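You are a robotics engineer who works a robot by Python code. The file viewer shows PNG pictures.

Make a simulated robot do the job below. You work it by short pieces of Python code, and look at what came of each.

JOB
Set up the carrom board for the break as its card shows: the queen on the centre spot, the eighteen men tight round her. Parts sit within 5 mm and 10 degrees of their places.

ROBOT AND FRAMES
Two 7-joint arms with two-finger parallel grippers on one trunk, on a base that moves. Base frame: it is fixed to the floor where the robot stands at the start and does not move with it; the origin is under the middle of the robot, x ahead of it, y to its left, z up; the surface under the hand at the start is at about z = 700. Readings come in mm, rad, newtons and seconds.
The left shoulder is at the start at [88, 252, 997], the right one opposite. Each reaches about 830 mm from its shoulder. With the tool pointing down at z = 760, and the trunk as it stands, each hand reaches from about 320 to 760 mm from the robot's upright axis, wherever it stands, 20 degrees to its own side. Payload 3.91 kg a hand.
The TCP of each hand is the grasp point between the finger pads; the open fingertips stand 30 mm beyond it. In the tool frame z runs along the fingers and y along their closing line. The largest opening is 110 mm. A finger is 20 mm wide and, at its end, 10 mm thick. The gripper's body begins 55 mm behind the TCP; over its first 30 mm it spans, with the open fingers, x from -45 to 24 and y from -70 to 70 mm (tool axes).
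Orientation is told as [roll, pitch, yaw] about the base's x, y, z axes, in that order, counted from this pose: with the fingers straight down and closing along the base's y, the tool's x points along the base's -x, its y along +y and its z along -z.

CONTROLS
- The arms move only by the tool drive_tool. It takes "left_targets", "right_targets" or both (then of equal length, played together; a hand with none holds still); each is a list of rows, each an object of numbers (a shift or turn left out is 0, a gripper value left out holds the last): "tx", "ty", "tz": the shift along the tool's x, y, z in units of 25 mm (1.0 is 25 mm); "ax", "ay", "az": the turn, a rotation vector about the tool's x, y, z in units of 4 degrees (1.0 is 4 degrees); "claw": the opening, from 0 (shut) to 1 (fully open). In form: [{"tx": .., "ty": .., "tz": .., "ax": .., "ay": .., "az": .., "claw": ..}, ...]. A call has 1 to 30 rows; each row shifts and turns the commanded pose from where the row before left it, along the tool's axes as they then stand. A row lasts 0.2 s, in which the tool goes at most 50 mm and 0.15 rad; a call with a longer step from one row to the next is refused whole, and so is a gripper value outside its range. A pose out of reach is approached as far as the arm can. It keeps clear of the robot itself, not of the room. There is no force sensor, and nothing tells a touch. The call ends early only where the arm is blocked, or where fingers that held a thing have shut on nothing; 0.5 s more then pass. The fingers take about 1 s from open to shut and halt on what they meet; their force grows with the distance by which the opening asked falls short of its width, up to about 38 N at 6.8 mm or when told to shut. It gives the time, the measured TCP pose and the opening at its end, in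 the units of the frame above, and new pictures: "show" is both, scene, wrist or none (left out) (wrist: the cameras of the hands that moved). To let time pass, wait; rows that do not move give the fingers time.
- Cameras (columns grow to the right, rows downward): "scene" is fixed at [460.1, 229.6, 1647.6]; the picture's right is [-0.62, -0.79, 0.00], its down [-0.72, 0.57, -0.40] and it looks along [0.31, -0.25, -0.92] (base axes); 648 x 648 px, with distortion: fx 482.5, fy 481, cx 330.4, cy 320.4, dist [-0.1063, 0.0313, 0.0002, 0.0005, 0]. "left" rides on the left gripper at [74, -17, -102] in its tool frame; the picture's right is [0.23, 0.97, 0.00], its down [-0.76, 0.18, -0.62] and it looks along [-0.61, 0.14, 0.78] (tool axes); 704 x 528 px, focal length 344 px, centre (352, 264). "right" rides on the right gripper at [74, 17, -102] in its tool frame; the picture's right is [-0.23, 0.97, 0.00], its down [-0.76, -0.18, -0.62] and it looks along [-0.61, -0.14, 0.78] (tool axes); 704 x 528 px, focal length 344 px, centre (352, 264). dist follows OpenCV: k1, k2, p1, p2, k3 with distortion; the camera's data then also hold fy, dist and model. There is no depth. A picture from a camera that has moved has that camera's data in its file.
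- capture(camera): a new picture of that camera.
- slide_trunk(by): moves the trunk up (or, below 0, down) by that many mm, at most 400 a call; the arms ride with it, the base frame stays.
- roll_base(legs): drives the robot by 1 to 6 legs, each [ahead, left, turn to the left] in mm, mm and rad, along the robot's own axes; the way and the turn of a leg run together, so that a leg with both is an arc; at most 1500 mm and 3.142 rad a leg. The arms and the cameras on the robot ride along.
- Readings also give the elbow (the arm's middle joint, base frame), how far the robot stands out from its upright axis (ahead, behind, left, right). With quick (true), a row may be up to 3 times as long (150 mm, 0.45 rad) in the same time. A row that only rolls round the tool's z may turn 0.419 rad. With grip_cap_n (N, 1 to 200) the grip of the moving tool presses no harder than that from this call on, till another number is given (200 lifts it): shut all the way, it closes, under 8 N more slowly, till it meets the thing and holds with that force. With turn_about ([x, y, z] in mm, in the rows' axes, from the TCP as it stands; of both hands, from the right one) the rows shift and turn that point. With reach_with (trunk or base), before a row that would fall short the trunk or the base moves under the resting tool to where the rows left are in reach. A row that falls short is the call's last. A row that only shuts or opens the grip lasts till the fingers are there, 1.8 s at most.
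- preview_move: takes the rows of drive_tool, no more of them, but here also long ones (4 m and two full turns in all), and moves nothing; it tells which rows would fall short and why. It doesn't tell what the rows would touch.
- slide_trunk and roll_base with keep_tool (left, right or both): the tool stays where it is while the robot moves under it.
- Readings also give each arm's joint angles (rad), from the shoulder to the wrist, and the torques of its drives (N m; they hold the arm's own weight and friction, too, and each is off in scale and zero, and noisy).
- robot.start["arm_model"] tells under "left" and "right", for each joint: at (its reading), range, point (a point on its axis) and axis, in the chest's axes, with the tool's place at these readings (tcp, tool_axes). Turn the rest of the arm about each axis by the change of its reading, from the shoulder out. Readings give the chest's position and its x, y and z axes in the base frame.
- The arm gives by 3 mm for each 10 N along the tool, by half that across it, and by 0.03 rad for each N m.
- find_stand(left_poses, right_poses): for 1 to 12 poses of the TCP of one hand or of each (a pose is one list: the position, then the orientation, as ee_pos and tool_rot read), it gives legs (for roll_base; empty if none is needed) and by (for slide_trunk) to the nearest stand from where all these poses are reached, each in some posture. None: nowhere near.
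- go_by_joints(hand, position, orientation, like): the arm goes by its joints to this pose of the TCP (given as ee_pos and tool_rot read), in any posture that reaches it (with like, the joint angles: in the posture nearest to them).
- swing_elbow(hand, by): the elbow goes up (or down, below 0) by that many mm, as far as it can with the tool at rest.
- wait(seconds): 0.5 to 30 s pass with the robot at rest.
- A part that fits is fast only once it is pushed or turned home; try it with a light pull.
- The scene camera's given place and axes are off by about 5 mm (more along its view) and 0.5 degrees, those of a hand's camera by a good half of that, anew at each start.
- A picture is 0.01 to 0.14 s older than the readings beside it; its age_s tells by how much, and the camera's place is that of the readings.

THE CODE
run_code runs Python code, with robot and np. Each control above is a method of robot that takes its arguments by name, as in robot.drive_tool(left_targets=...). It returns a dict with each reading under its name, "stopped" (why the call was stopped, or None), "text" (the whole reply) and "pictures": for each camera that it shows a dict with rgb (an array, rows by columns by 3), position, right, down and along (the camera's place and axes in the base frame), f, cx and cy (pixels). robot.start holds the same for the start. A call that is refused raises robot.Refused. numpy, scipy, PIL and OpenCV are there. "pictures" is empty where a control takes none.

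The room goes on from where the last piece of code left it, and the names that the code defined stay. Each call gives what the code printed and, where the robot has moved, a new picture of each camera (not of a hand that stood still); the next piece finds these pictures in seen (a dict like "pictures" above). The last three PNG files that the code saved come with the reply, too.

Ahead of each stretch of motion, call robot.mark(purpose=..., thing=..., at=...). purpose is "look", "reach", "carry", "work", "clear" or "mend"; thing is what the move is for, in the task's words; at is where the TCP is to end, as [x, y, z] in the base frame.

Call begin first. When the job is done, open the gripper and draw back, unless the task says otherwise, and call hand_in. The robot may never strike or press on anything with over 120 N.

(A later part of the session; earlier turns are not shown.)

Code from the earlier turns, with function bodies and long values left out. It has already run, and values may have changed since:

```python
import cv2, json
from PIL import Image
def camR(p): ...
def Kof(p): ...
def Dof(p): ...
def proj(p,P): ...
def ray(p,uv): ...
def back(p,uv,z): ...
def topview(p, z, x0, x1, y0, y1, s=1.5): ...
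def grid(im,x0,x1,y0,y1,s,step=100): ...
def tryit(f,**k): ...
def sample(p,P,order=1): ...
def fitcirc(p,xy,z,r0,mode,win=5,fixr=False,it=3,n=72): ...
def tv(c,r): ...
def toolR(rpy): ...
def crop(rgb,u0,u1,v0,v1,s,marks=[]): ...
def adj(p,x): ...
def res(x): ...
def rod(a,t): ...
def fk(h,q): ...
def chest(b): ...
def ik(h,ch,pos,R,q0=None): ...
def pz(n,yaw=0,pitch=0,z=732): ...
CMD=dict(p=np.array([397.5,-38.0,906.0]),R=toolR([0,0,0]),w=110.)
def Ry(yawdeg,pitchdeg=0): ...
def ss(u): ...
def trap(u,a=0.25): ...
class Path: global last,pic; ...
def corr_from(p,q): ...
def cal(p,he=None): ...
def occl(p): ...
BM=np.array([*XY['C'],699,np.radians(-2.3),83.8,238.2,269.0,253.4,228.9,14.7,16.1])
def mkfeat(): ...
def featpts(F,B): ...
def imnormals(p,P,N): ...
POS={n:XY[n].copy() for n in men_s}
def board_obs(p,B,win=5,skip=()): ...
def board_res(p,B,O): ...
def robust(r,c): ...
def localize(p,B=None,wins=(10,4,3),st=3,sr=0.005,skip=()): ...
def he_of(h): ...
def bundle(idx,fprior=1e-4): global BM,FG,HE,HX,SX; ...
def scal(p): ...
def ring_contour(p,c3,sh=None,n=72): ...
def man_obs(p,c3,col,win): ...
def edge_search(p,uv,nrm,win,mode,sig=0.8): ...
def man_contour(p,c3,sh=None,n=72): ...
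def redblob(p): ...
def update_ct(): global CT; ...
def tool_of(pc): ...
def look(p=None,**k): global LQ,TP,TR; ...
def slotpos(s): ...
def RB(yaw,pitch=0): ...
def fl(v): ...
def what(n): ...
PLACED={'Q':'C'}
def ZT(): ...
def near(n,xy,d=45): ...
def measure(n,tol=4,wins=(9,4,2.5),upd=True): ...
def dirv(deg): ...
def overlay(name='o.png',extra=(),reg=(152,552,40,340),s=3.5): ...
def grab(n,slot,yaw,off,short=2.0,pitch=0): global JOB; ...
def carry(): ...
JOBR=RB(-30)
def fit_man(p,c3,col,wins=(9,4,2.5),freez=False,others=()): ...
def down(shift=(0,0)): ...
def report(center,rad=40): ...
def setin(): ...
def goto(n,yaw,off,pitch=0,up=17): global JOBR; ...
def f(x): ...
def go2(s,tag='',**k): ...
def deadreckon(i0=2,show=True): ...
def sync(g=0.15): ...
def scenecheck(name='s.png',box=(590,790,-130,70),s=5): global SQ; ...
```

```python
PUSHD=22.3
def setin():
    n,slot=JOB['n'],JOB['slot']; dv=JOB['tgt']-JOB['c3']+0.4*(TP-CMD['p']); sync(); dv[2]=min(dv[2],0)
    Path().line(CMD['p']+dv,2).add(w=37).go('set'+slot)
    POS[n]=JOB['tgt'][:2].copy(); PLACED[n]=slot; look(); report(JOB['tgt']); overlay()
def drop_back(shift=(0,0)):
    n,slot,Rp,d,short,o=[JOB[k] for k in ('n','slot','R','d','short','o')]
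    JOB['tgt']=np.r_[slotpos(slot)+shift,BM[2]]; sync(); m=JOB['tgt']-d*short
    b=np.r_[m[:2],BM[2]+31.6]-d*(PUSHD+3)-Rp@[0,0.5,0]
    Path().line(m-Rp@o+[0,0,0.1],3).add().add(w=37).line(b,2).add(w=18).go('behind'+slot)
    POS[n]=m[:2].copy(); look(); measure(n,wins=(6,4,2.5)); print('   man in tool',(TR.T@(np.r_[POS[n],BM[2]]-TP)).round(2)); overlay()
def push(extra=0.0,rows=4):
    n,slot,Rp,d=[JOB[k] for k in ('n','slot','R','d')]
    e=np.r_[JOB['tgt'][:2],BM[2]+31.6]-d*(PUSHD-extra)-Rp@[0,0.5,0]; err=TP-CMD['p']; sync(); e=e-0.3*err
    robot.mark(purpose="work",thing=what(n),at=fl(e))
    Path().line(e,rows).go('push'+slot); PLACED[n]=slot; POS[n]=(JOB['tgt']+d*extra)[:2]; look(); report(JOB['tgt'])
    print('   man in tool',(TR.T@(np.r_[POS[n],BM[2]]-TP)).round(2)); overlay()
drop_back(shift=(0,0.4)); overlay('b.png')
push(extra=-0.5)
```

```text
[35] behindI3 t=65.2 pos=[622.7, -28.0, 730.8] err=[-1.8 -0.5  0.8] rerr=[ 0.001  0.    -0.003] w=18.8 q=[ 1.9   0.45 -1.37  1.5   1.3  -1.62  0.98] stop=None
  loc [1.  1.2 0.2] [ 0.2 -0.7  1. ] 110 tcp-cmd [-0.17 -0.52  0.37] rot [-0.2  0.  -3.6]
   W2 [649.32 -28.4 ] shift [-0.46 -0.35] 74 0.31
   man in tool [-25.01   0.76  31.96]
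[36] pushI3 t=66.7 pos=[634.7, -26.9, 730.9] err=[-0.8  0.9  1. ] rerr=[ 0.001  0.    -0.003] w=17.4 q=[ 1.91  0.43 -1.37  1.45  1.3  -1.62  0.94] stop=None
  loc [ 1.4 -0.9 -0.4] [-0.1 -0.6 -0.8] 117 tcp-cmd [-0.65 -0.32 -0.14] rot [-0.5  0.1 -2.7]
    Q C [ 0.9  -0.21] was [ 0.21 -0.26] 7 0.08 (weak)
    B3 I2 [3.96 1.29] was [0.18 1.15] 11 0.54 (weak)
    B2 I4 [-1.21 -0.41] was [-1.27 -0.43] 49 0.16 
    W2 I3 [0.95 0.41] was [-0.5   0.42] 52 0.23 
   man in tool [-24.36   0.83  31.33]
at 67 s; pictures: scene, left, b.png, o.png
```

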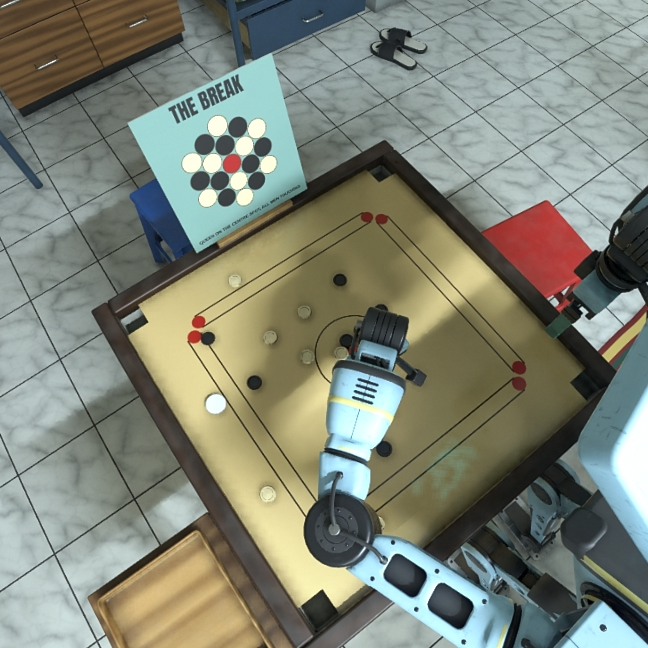

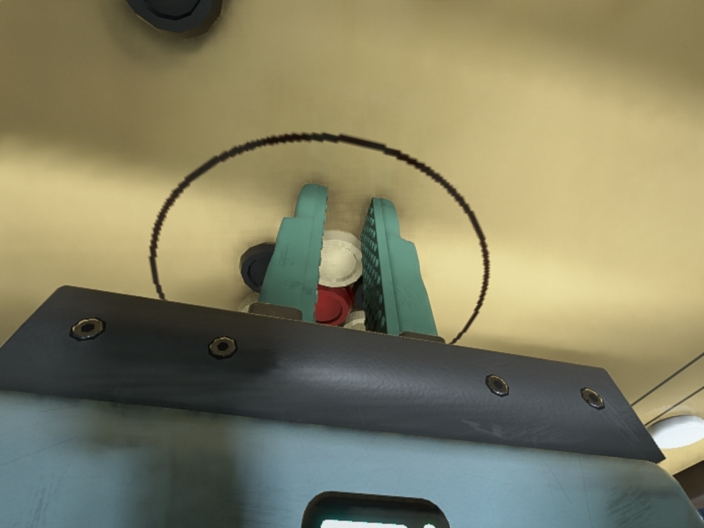

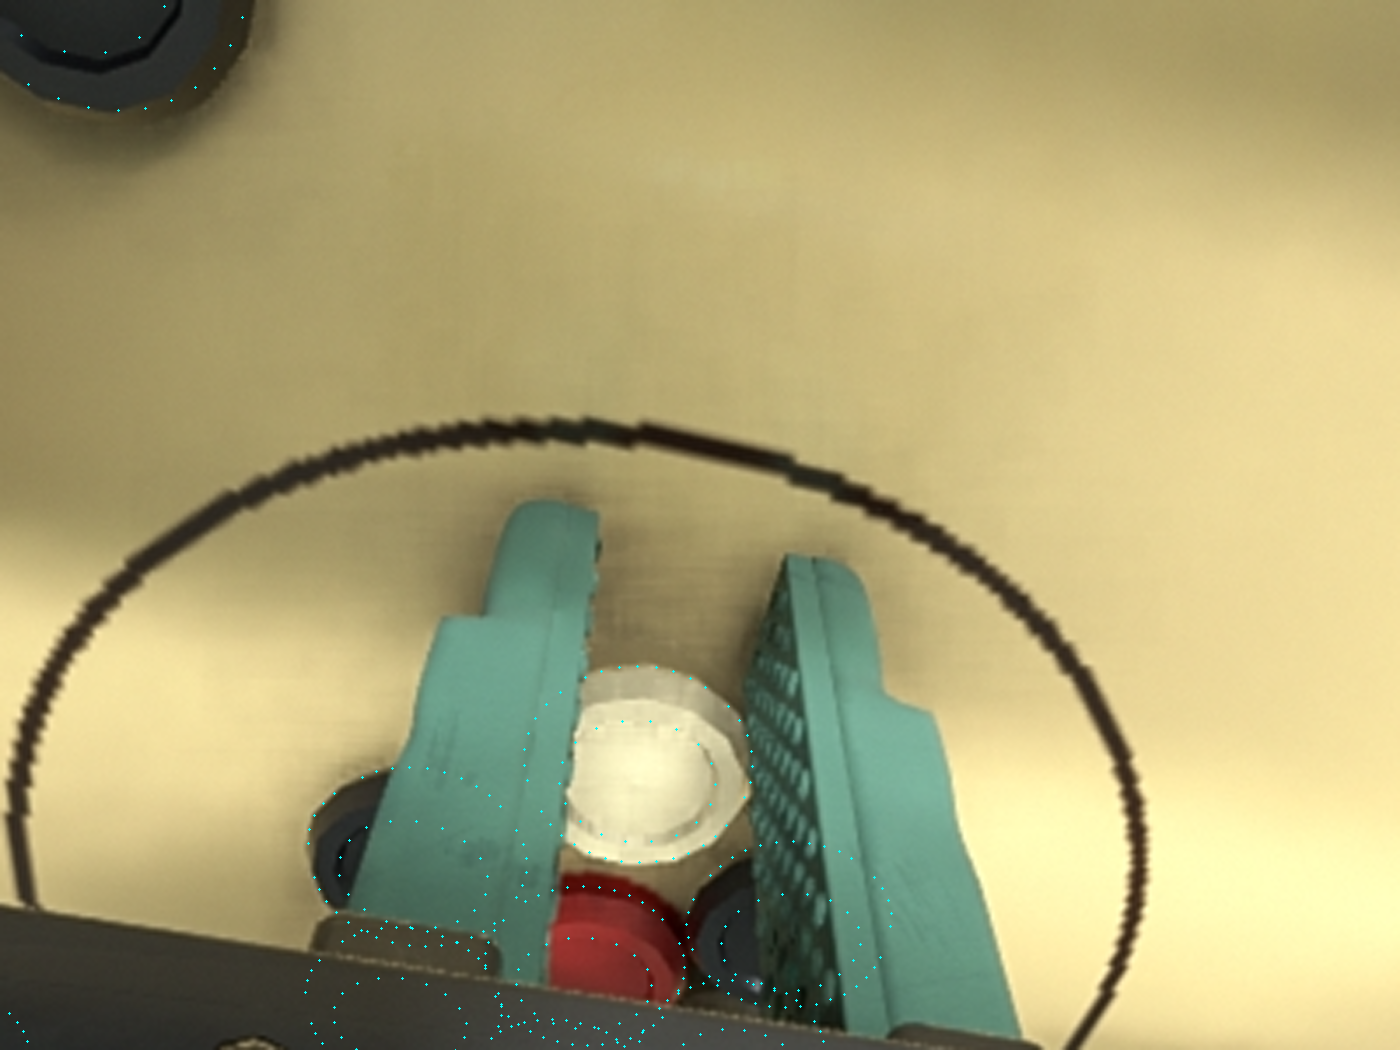

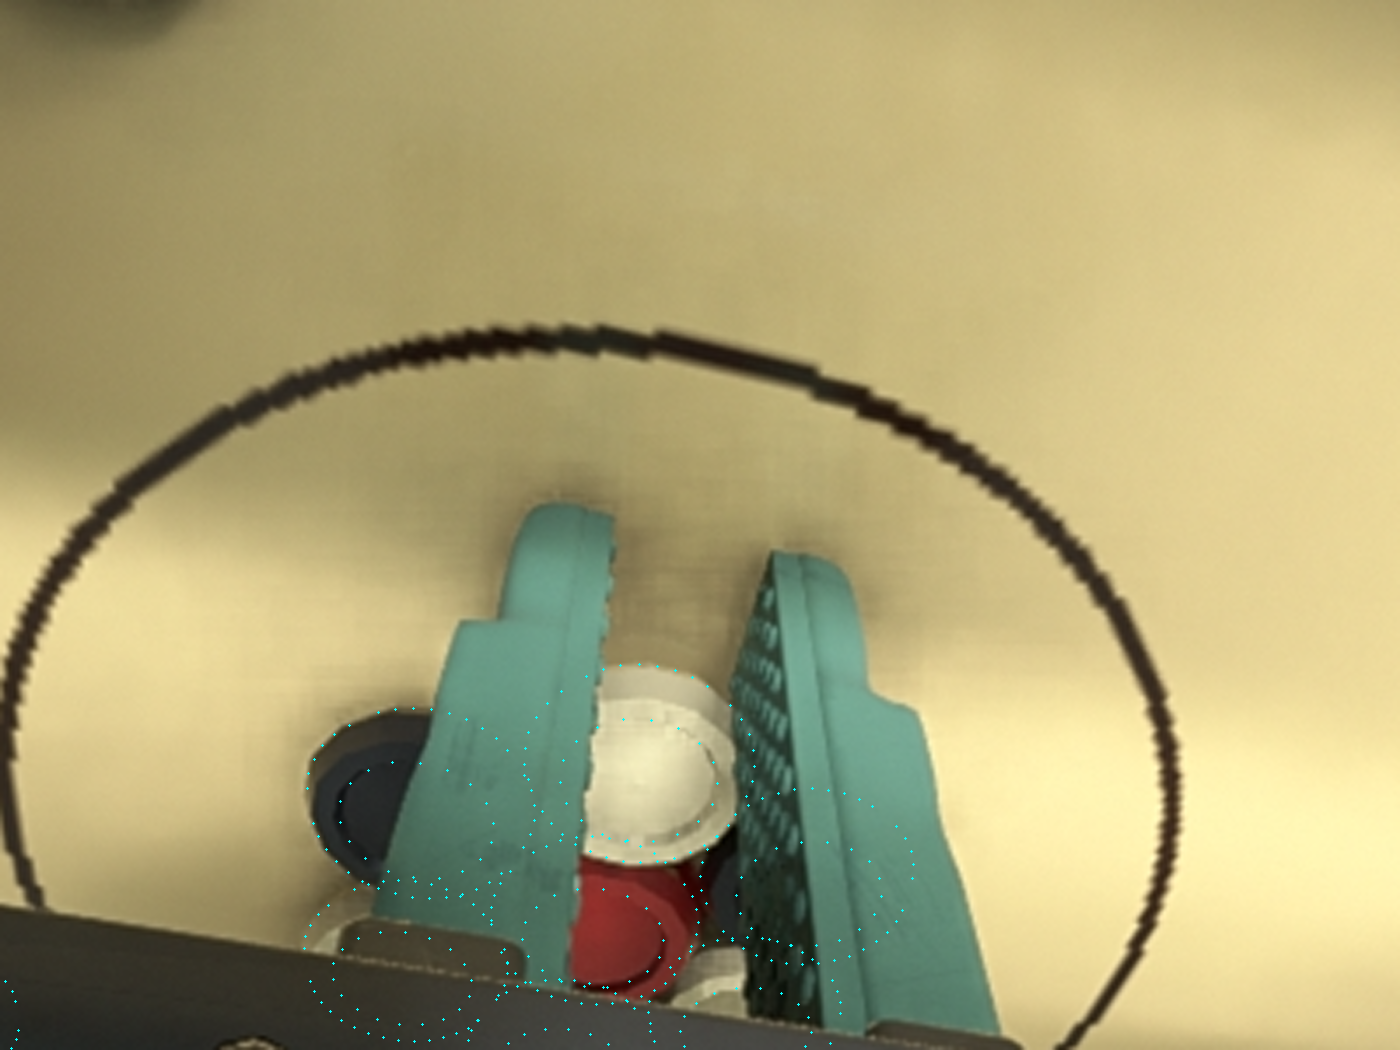

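```python
PUSHD=24.1
def goto(n,yaw,off,pitch=0,up=17):
    global JOBR
    JOBR=R=RB(yaw,pitch); t=np.r_[POS[n],ZT()]-R@[off,0,0]; sync(); g=CMD['p'].copy()
    bk=-JOB['d'] if CMD['w']<25 else np.zeros(3)
    robot.mark(purpose="reach",thing=what(n),at=fl(t))
    Path().add(g+[0,0,6]+3*bk).add(g+[0,0,18]+4*bk).fly(t+[0,0,up],R,w=45).go('hover'+n); look()
goto('B5',-15,-2.5); scenecheck()
grab('B5','E2',-30,-2.5,short=2.5)
```

```text
[37] hoverB5 t=68.6 pos=[500.4, 56.9, 744.0] err=[-0.1  1.2 -2.3] rerr=[ 0.004 -0.005  0.002] w=44.8 q=[ 1.86  0.86 -1.38  2.1   1.35 -1.63  0.92] stop=None
  loc [ 1.  -0.6 -0.4] [-1.5 -1.9  2.5] 123 tcp-cmd [-0.23  0.98 -1.45] rot [ 1.9 -5.   1.8]
   B5 [502.85  54.52] shift [-0.04 -0.43] 118 0.2
[38] gripB5 t=70.9 pos=[500.2, 53.5, 730.0] err=[-0.3 -1.8  0.7] rerr=[ 0.001 -0.001 -0.004] w=29.1 q=[ 1.83  0.85 -1.39  2.09  1.32 -1.61  0.91] stop=None
  loc [1.3 0.4 0.4] [ 0.2 -0.9 -0.4] 102 tcp-cmd [-0.79 -1.16  1.11] rot [-1.7 -0.1 -3.4]
   in grip [-3.47  0.48 32.01] 97 0.29
[39] overE2 t=72.8 pos=[636.9, 3.4, 744.6] err=[-1.7  2.1 -0.9] rerr=[-0.003  0.001  0.004] w=29.1 q=[ 1.95  0.5  -1.38  1.48  1.35 -1.61  0.39] stop=None
  loc [ 0.3  1.2 -1. ] [0.3 1.6 1.5] 110 tcp-cmd [-1.08  2.62 -0.75] rot [-4.4  1.9  5.9]
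   held [-3.41  0.48 32.02] 75 0.21
   nb B3 I2 [-0.02  1.18] was [0.18 1.15] 26 0.11
   nb W2 I3 [0.7  1.26] was [0.95 0.41] 25 0.31
at 73 s; pictures: scene, left, s.png, o.png
```

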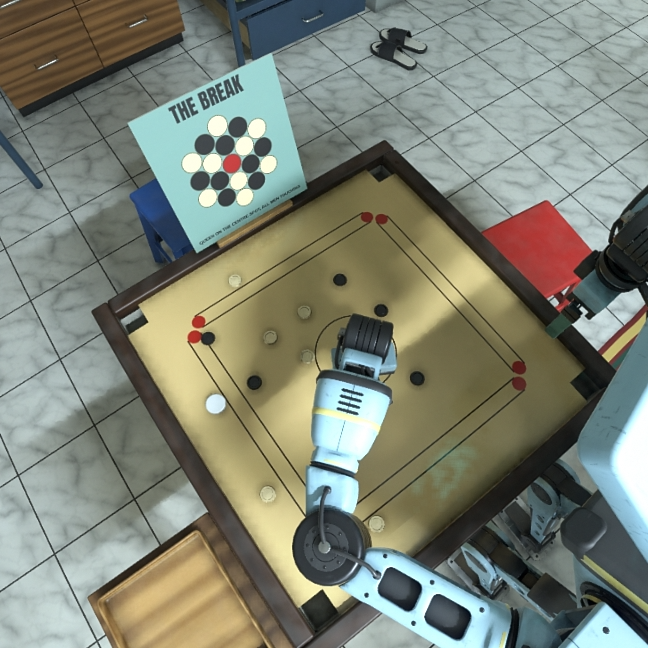

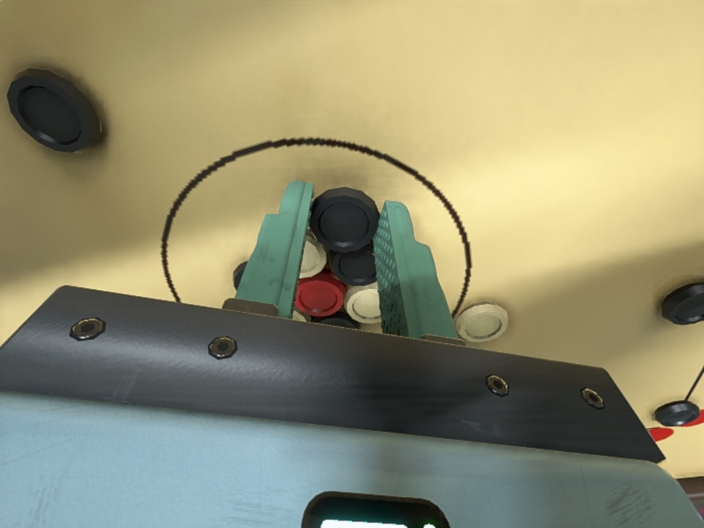

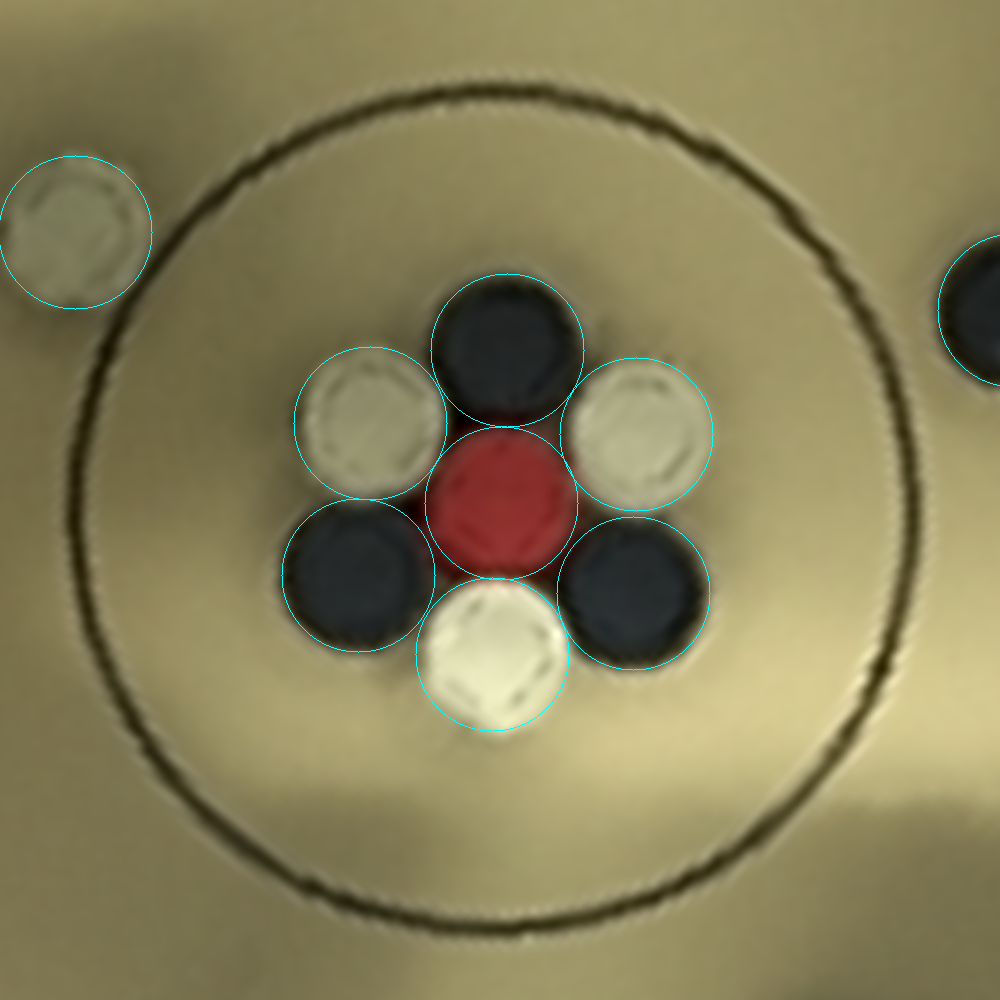

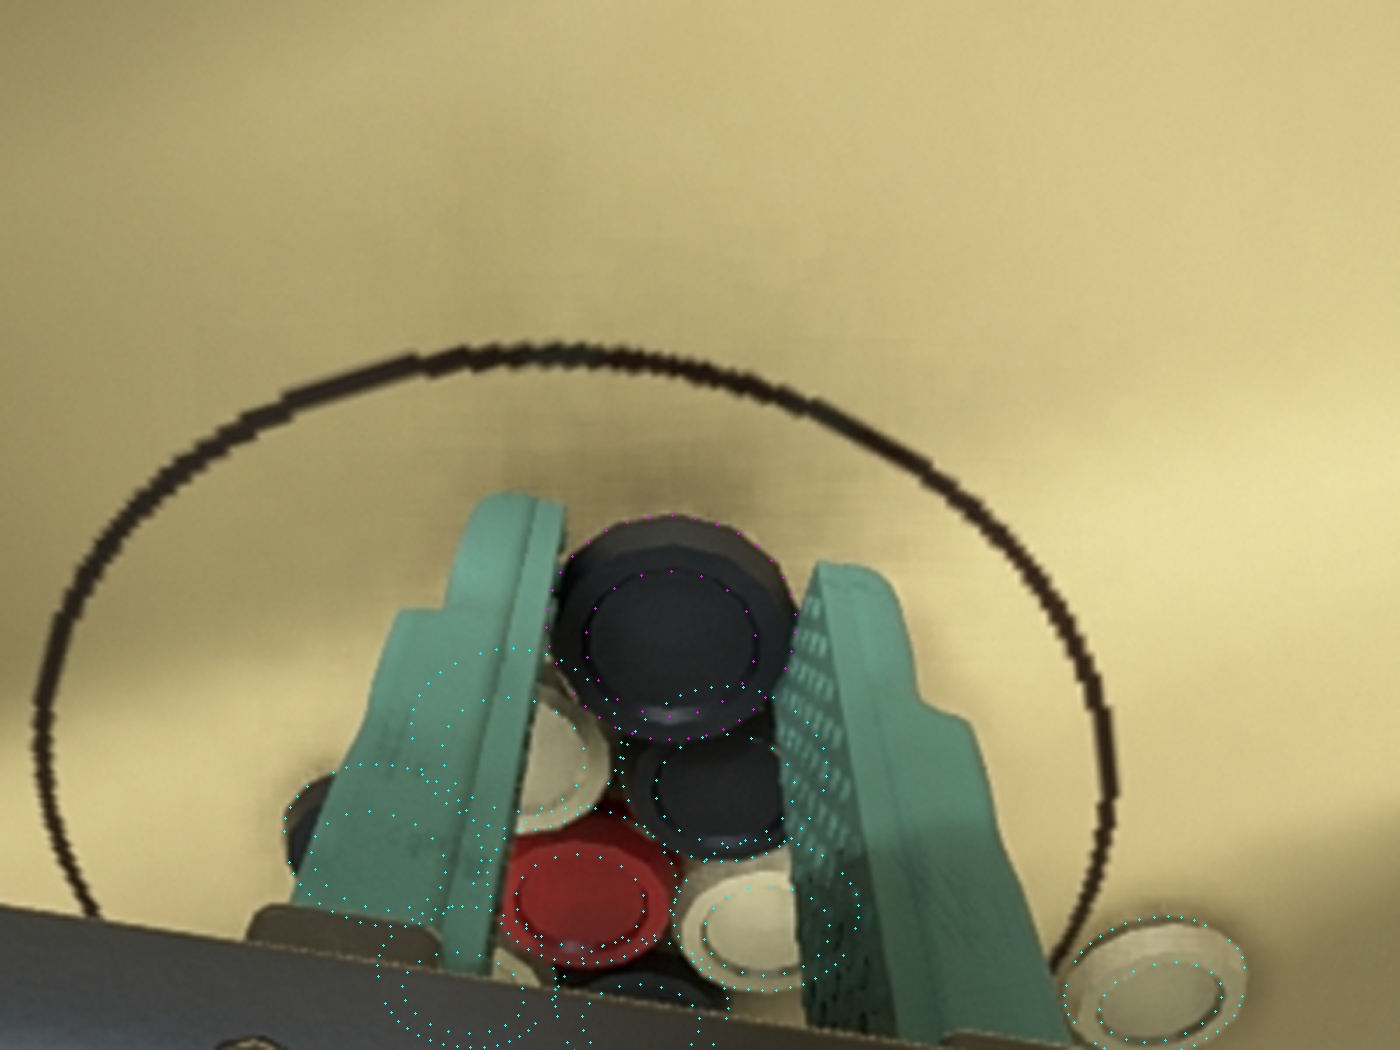

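```python
down(shift=(0.3,0.6)); setin()
goto('B4',5,-2.5)
grab('B4','E3',30,-2.5,short=3.0)
```

```text
[40] downE2 t=73.7 pos=[638.9, 0.9, 730.6] err=[-0.  -1.  -0.2] rerr=[-0.001 -0.004  0.005] w=29.1 q=[ 1.92  0.5  -1.39  1.47  1.33 -1.59  0.39] stop=None
  loc [ 0.4 -0.1  0.3] [-1.   0.4  0.3] 94 tcp-cmd [-0.37  0.5   0.06] rot [-3.7 -2.3  4.9]
   held [-3.31  0.47 32.01] 78 0.21 to target [ 2.55 -1.8  -0.37]
[41] setE2 t=74.6 pos=[641.1, 1.3, 732.5] err=[-0.1  0.9  2.1] rerr=[-0.003 -0.001 -0.005] w=36.7 q=[ 1.92  0.49 -1.39  1.45  1.33 -1.59  0.37] stop=None
  loc [ 0.5 -0.3 -0.1] [-0.2 -0.7  0.8] 100 tcp-cmd [-0.14  0.65 -0.41] rot [-2.9 -0.5 -4.3]
    B3 I2 [0.23 1.13] was [0.18 1.15] 34 0.16 
    W2 I3 [0.88 0.18] was [0.95 0.41] 44 0.33 
    B5 E2 [-0.1   1.52] was [0.3 0.6] 99 0.21 
[42] hoverB4 t=76.8 pos=[564.4, -92.5, 748.0] err=[ 0.2 -1.3  1.7] rerr=[-0.001 -0.001  0.003] w=44.6 q=[ 1.9   0.36 -1.37  1.68  1.3  -1.69  1.33] stop=None
  loc [1.2 0.3 0.2] [-0.6 -1.1 -0.2] 59 tcp-cmd [ 0.3  -0.07  1.04] rot [-3.  -0.8  2.4]
   B4 [567.43 -90.66] shift [0.69 0.47] 123 0.18
[43] gripB4 t=79.0 pos=[565.5, -90.3, 730.4] err=[0.6 0.5 1.1] rerr=[0. 0. 0.] w=29.4 q=[ 1.88  0.37 -1.4   1.67  1.29 -1.65  1.31] stop=None
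  loc [ 1.2 -0.4  0.6] [-0.5 -1.2 -1.1] 35 tcp-cmd [ 0.36 -0.02  0.5 ] rot [-1.6 -1.4  0.3]
   in grip [-2.05  0.44 31.4 ] 102 0.2
[44] overE3 t=80.8 pos=[638.0, -59.2, 746.0] err=[ 0.5 -1.6  1.2] rerr=[ 0.002  0.008 -0.002] w=29.4 q=[ 1.91  0.34 -1.32  1.39  1.28 -1.67  1.49] stop=None
  loc [ 0.5 -0.   0.8] [ 1.  -0.9 -0.3] 121 tcp-cmd [ 0.88 -0.55  0.63] rot [2.  3.6 0. ]
   held [-2.06  0.39 31.4 ] 77 0.17
   nb B2 I4 [-1.4  -0.42] was [-1.21 -0.41] 18 0.09
   nb W2 I3 [0.92 0.4 ] was [0.88 0.18] 38 0.29
at 81 s; pictures: scene, left, o.png
```

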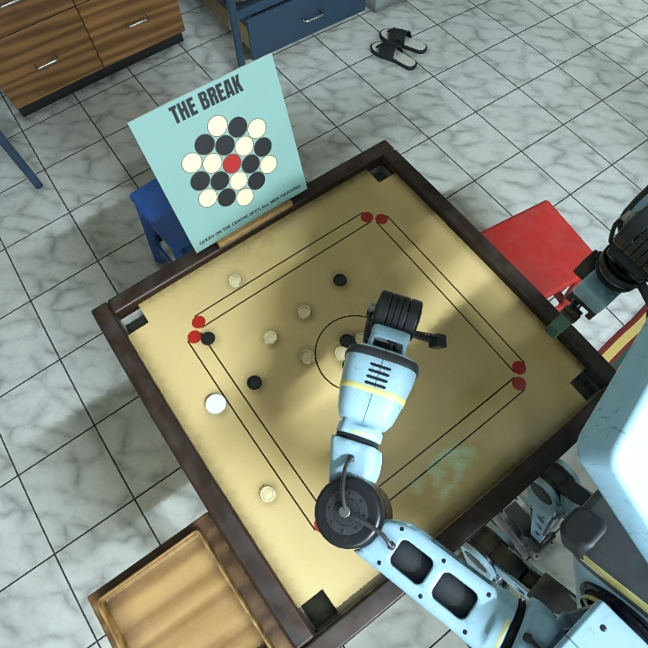

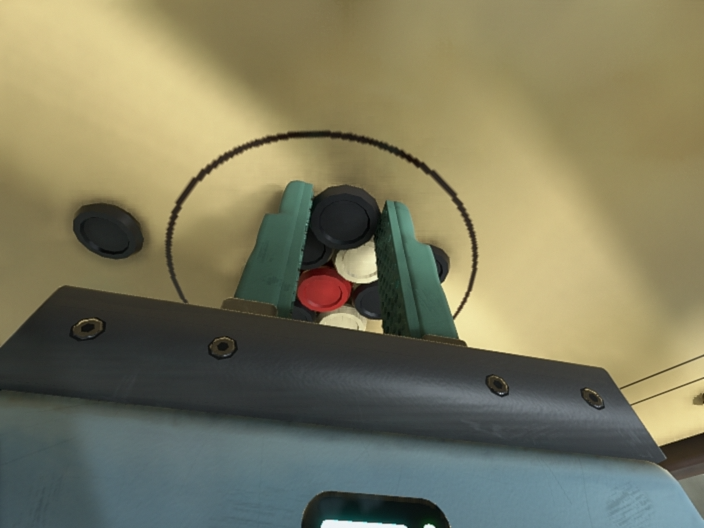

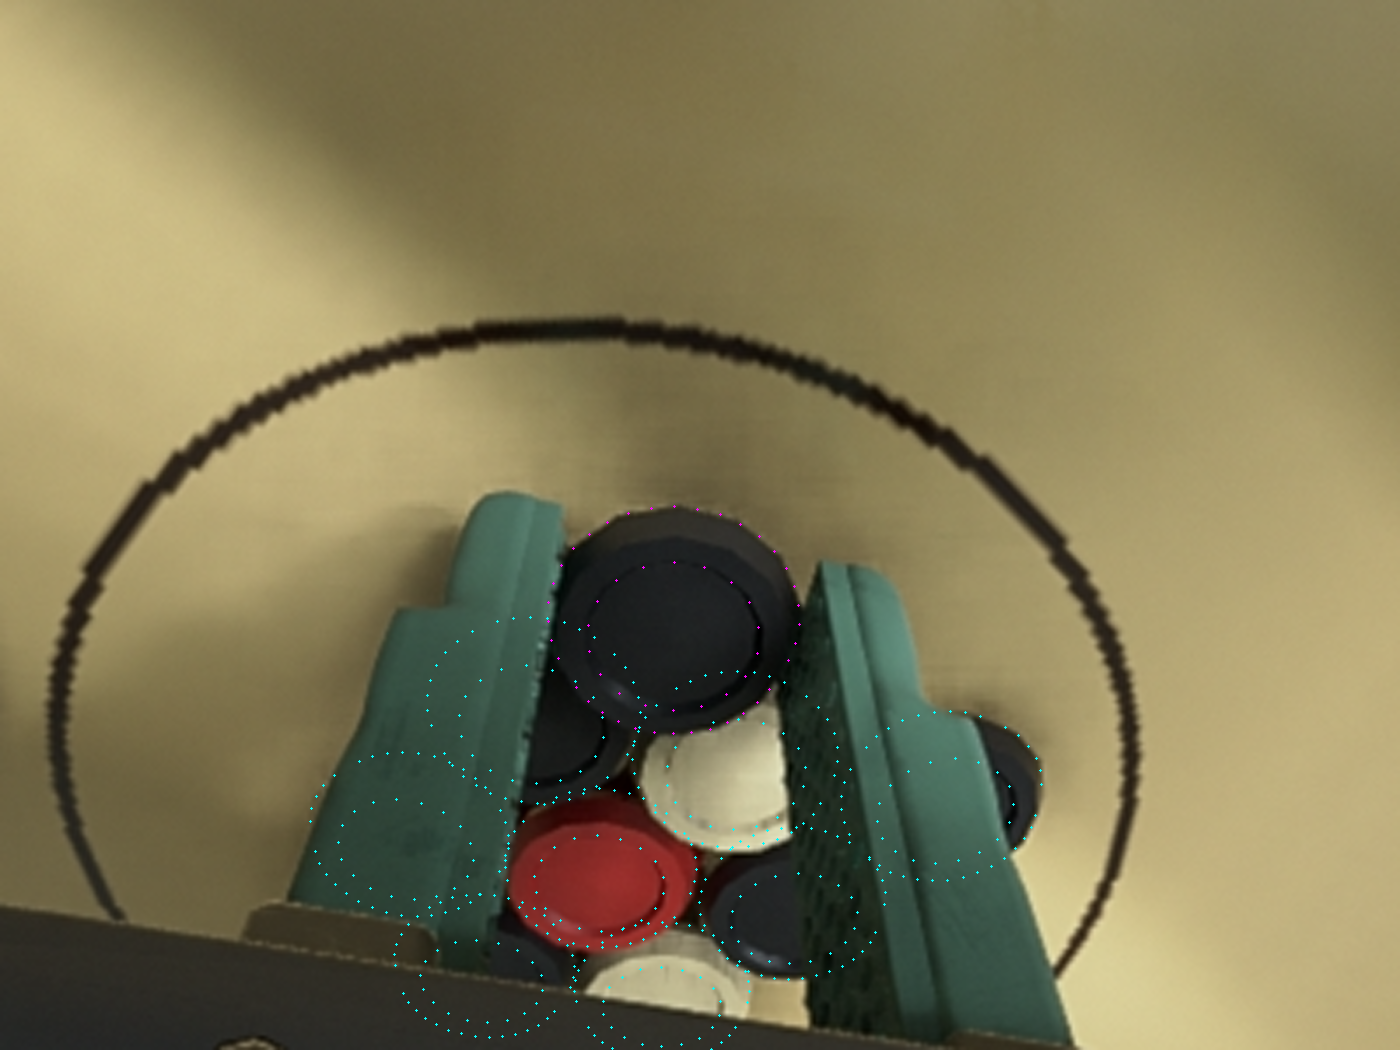

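```python
down(shift=(0.0,0.7)); setin()
goto('W1',10,-4); scenecheck()
grab('W1','K3',0,-4,short=8.5)
```

```text
[45] downE3 t=81.7 pos=[639.2, -57.7, 730.3] err=[ 1.7 -0.8  0.2] rerr=[ 0.001  0.001 -0.003] w=29.4 q=[ 1.89  0.34 -1.33  1.39  1.26 -1.65  1.48] stop=None
  loc [ 0.6 -0.4 -0.1] [-0.1 -0.4 -0.5] 111 tcp-cmd [0.76 0.1  0.01] rot [ 2.5  0.  -2.6]
   held [-1.98  0.41 31.4 ] 74 0.17 to target [ 1.96  1.27 -0.32]
[46] setE3 t=82.6 pos=[640.3, -56.6, 730.7] err=[ 0.4 -1.   0.9] rerr=[ 0.004  0.003 -0.004] w=36.3 q=[ 1.89  0.34 -1.33  1.38  1.26 -1.65  1.47] stop=None
  loc [ 1.6  0.6 -0.4] [-0.3 -1.2 -0.2] 108 tcp-cmd [ 0.33 -0.83  0.04] rot [ 1.2  0.8 -4.3]
    B2 I4 [-0.98 -0.41] was [-1.21 -0.41] 37 0.11 
    W2 I3 [0.74 0.5 ] was [0.88 0.18] 57 0.41 
    B4 E3 [-0.41 -0.39] was [0.  0.7] 93 0.18 
[47] hoverW1 t=85.7 pos=[402.7, 155.7, 745.4] err=[-1.   1.1 -0.9] rerr=[ 0.002 -0.003 -0.003] w=45.4 q=[ 1.69  1.32 -1.27  2.44  1.34 -1.54  1.24] stop=None
  loc [1.  0.1 0.6] [-2.8 -1.1  4.3] 80 tcp-cmd [-1.2   1.69 -1.26] rot [-1.2 -2.3  2.9]
   W1 [408.3  155.48] shift [0.59 0.33] 125 0.38
[48] gripW1 t=88.2 pos=[403.7, 154.3, 729.7] err=[-0.6 -0.6  0.4] rerr=[ 0.     0.    -0.001] w=29.6 q=[ 1.66  1.31 -1.29  2.42  1.3  -1.51  1.24] stop=None
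  loc [ 0.2 -0.  -0.2] [ 0.4  0.2 -0.4] 62 tcp-cmd [-1.03 -1.25  1.05] rot [-0.6 -0.1 -0.2]
   in grip [-4.89  0.4  31.94] 97 0.49
[49] overK3 t=90.9 pos=[612.7, -27.1, 746.1] err=[-1.3  0.3  0.7] rerr=[ 0.004 -0.001 -0.   ] w=29.6 q=[ 1.9   0.47 -1.34  1.57  1.31 -1.67  1.02] stop=None
  loc [1.2 0.8 0.2] [ 0.5 -0.4  0.5] 116 tcp-cmd [-1.1   0.83  0.09] rot [ 3.1 -1.9  1.7]
   held [-4.66  0.47 31.94] 77 0.39
   nb W2 I3 [0.86 0.29] was [0.74 0.5 ] 64 0.14
   nb B5 E2 [0.07 1.69] was [-0.1   1.52] 13 0.08
   nb B4 E3 [-0.6  -0.31] was [-0.41 -0.39] 14 0.11
at 91 s; pictures: scene, left, s.png, o.png
```

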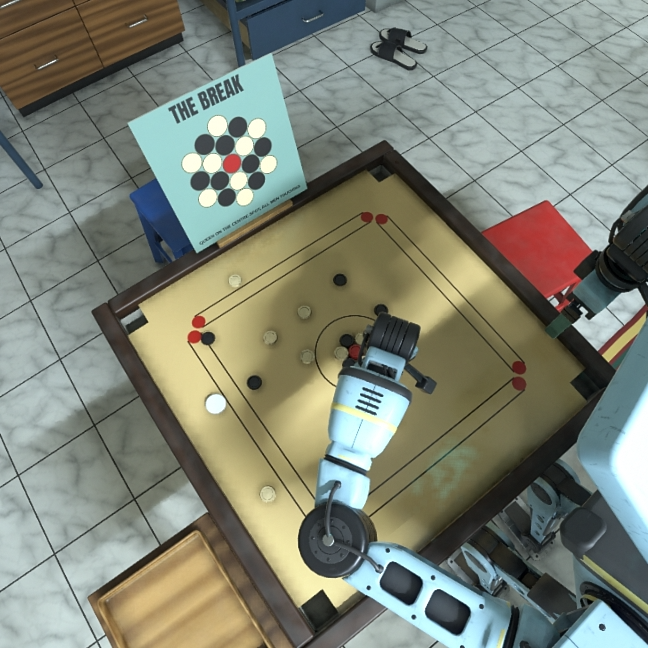

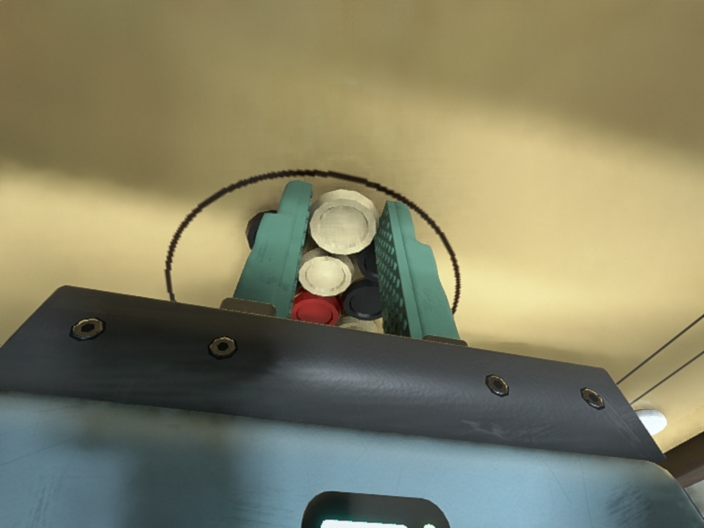

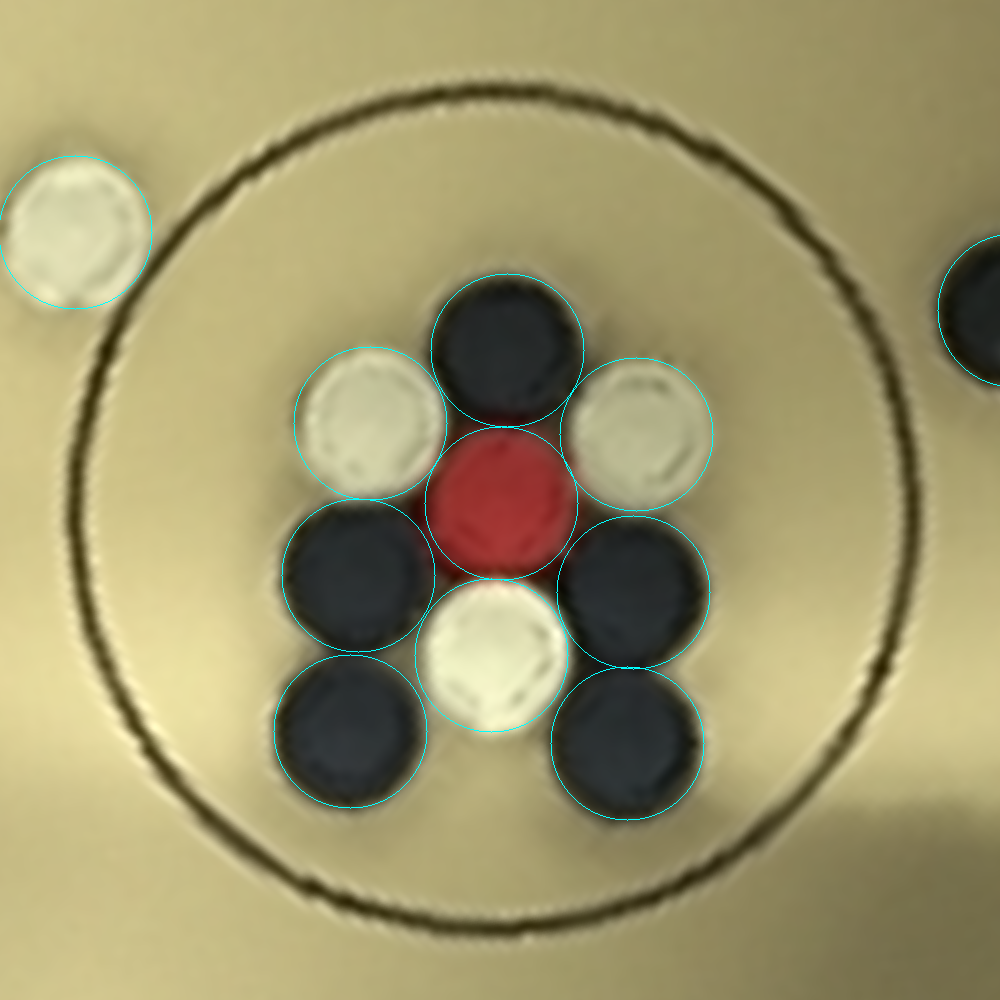

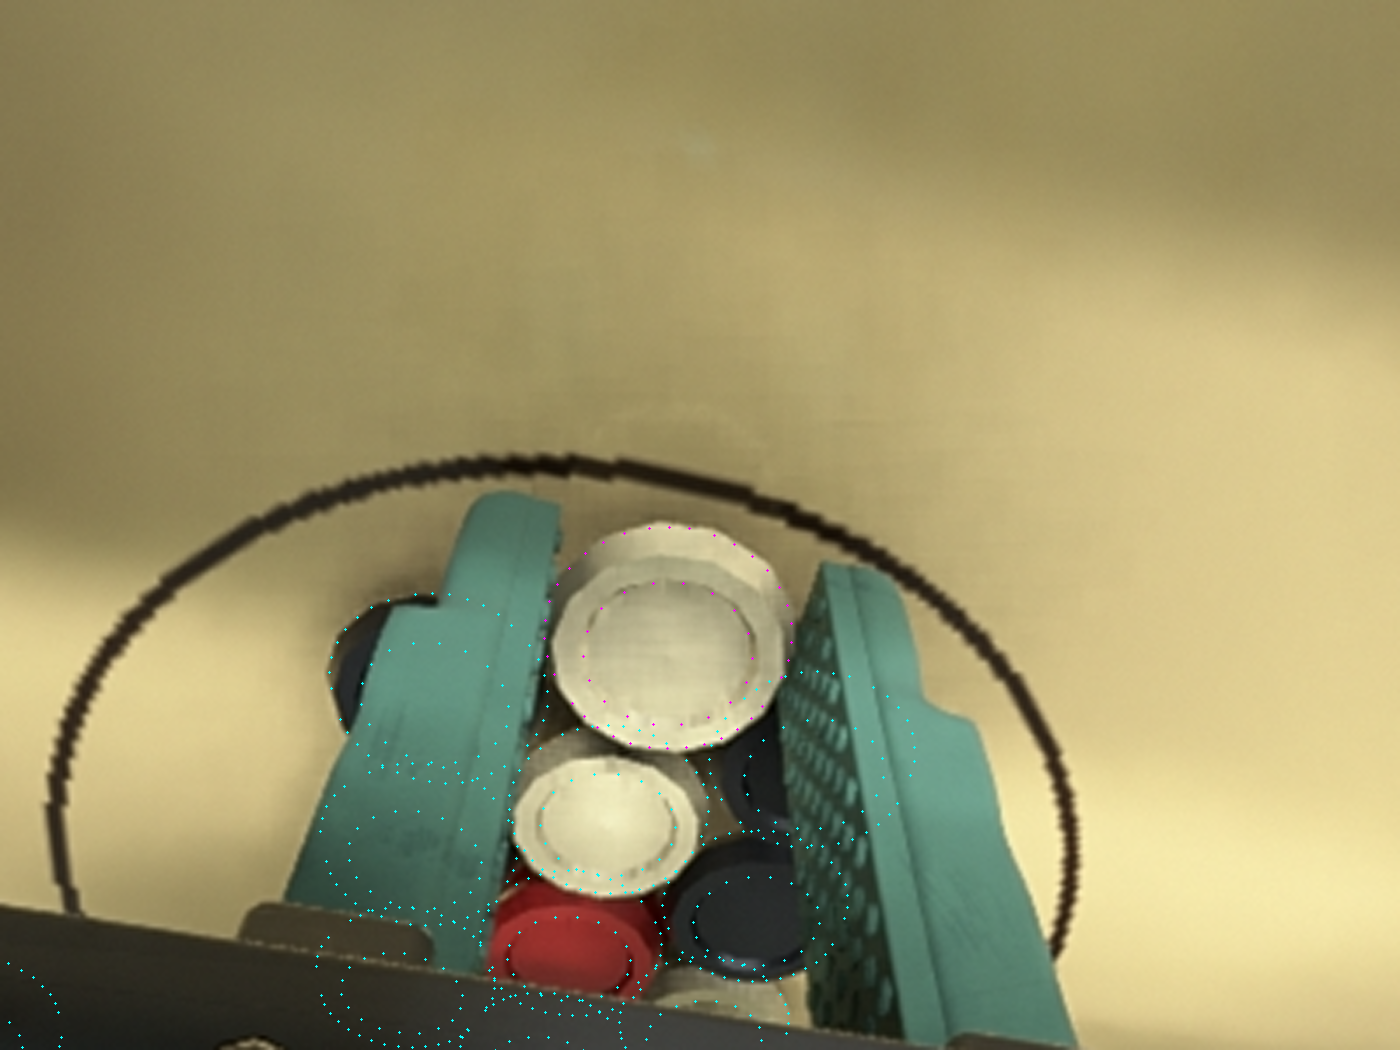

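```python
drop_back(shift=(0.9,0.5)); push(); overlay('b.png')
goto('W5',-45,2.5); scenecheck()
grab('W5','K4',-90,2.5,short=3.0)
```

```text
[50] behindK3 t=93.9 pos=[593.4, -25.8, 729.9] err=[ 0.7  0.3 -0.1] rerr=[ 0.003 -0.003  0.002] w=19.8 q=[ 1.88  0.5  -1.36  1.65  1.29 -1.64  1.07] stop=None
  loc [1.6 0.8 0.3] [ 0.5 -1.4  0.7] 63 tcp-cmd [ 1.22  0.22 -0.18] rot [ 1.8 -2.9  1.4]
   W1 [618.79 -26.09] shift [-1.02  0.64] 72 0.29
   man in tool [-24.76   0.72  31.49]
[51] pushK3 t=95.1 pos=[603.7, -27.4, 730.2] err=[-0.1 -0.7  0.1] rerr=[ 0.002 -0.001  0.002] w=19.8 q=[ 1.88  0.48 -1.36  1.6   1.29 -1.64  1.04] stop=None
  loc [ 0.4  0.3 -0. ] [-0.3 -0.1  0.3] 81 tcp-cmd [-0.08 -0.26 -0.02] rot [ 0.5 -2.1  2.2]
    W2 I3 [1.16 0.4 ] was [0.74 0.5 ] 21 0.18 (weak)
    B5 E2 [-1.11  1.45] was [-0.1   1.52] 13 0.24 (weak)
    B4 E3 [-0.14 -0.49] was [-0.41 -0.39] 42 0.17 
    W1 K3 [-1.47  0.33] was [0.9 0.5] 63 0.39 
   man in tool [-22.09   0.48  31.68]
[52] hoverW5 t=97.8 pos=[575.7, 276.0, 745.0] err=[-1.  -1.  -1.3] rerr=[-0.004 -0.002  0.007] w=44.8 q=[ 1.86  1.16 -1.31  1.66  1.44 -1.53 -0.33] stop=None
  loc [-0.2  0.1  0.2] [-0.1  0.8  1.1] 75 tcp-cmd [-1.06 -0.04 -0.86] rot [-5.7 -1.1  5.4]
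   W5 [574.34 278.85] shift [-0.63 -0.01] 118 0.33
[53] gripW5 t=100.1 pos=[575.3, 275.7, 729.4] err=[-0.7 -1.3  0.1] rerr=[-0.002 -0.002  0.003] w=29.5 q=[ 1.83  1.16 -1.32  1.66  1.42 -1.5  -0.34] stop=None
  loc [-0.7 -0.   0.2] [-0.1  0.7 -0.3] 60 tcp-cmd [-0.73 -0.1   0.83] rot [-2.4 -1.1  3.4]
   in grip [ 1.95  0.45 31.73] 103 0.42
[54] overK4 t=103.3 pos=[656.4, -87.1, 745.5] err=[0.9 0.1 0.3] rerr=[0.    0.001 0.005] w=29.8 q=[ 1.99  0.24 -1.42  1.25  1.35 -1.6  -0.62] stop=None
  loc [-1.4  1.3 -0.8] [1.5 1.6 0.4] 97 tcp-cmd [1.08 0.3  0.08] rot [-2.1  1.1  4.1]
   held [ 1.88  0.56 31.73] 91 0.38
   nb B2 I4 [-0.99 -0.56] was [-0.98 -0.41] 89 0.23
   nb B4 E3 [-0.45 -0.52] was [-0.14 -0.49] 102 0.22
at 103 s; pictures: scene, left, b.png, s.png, o.png
```

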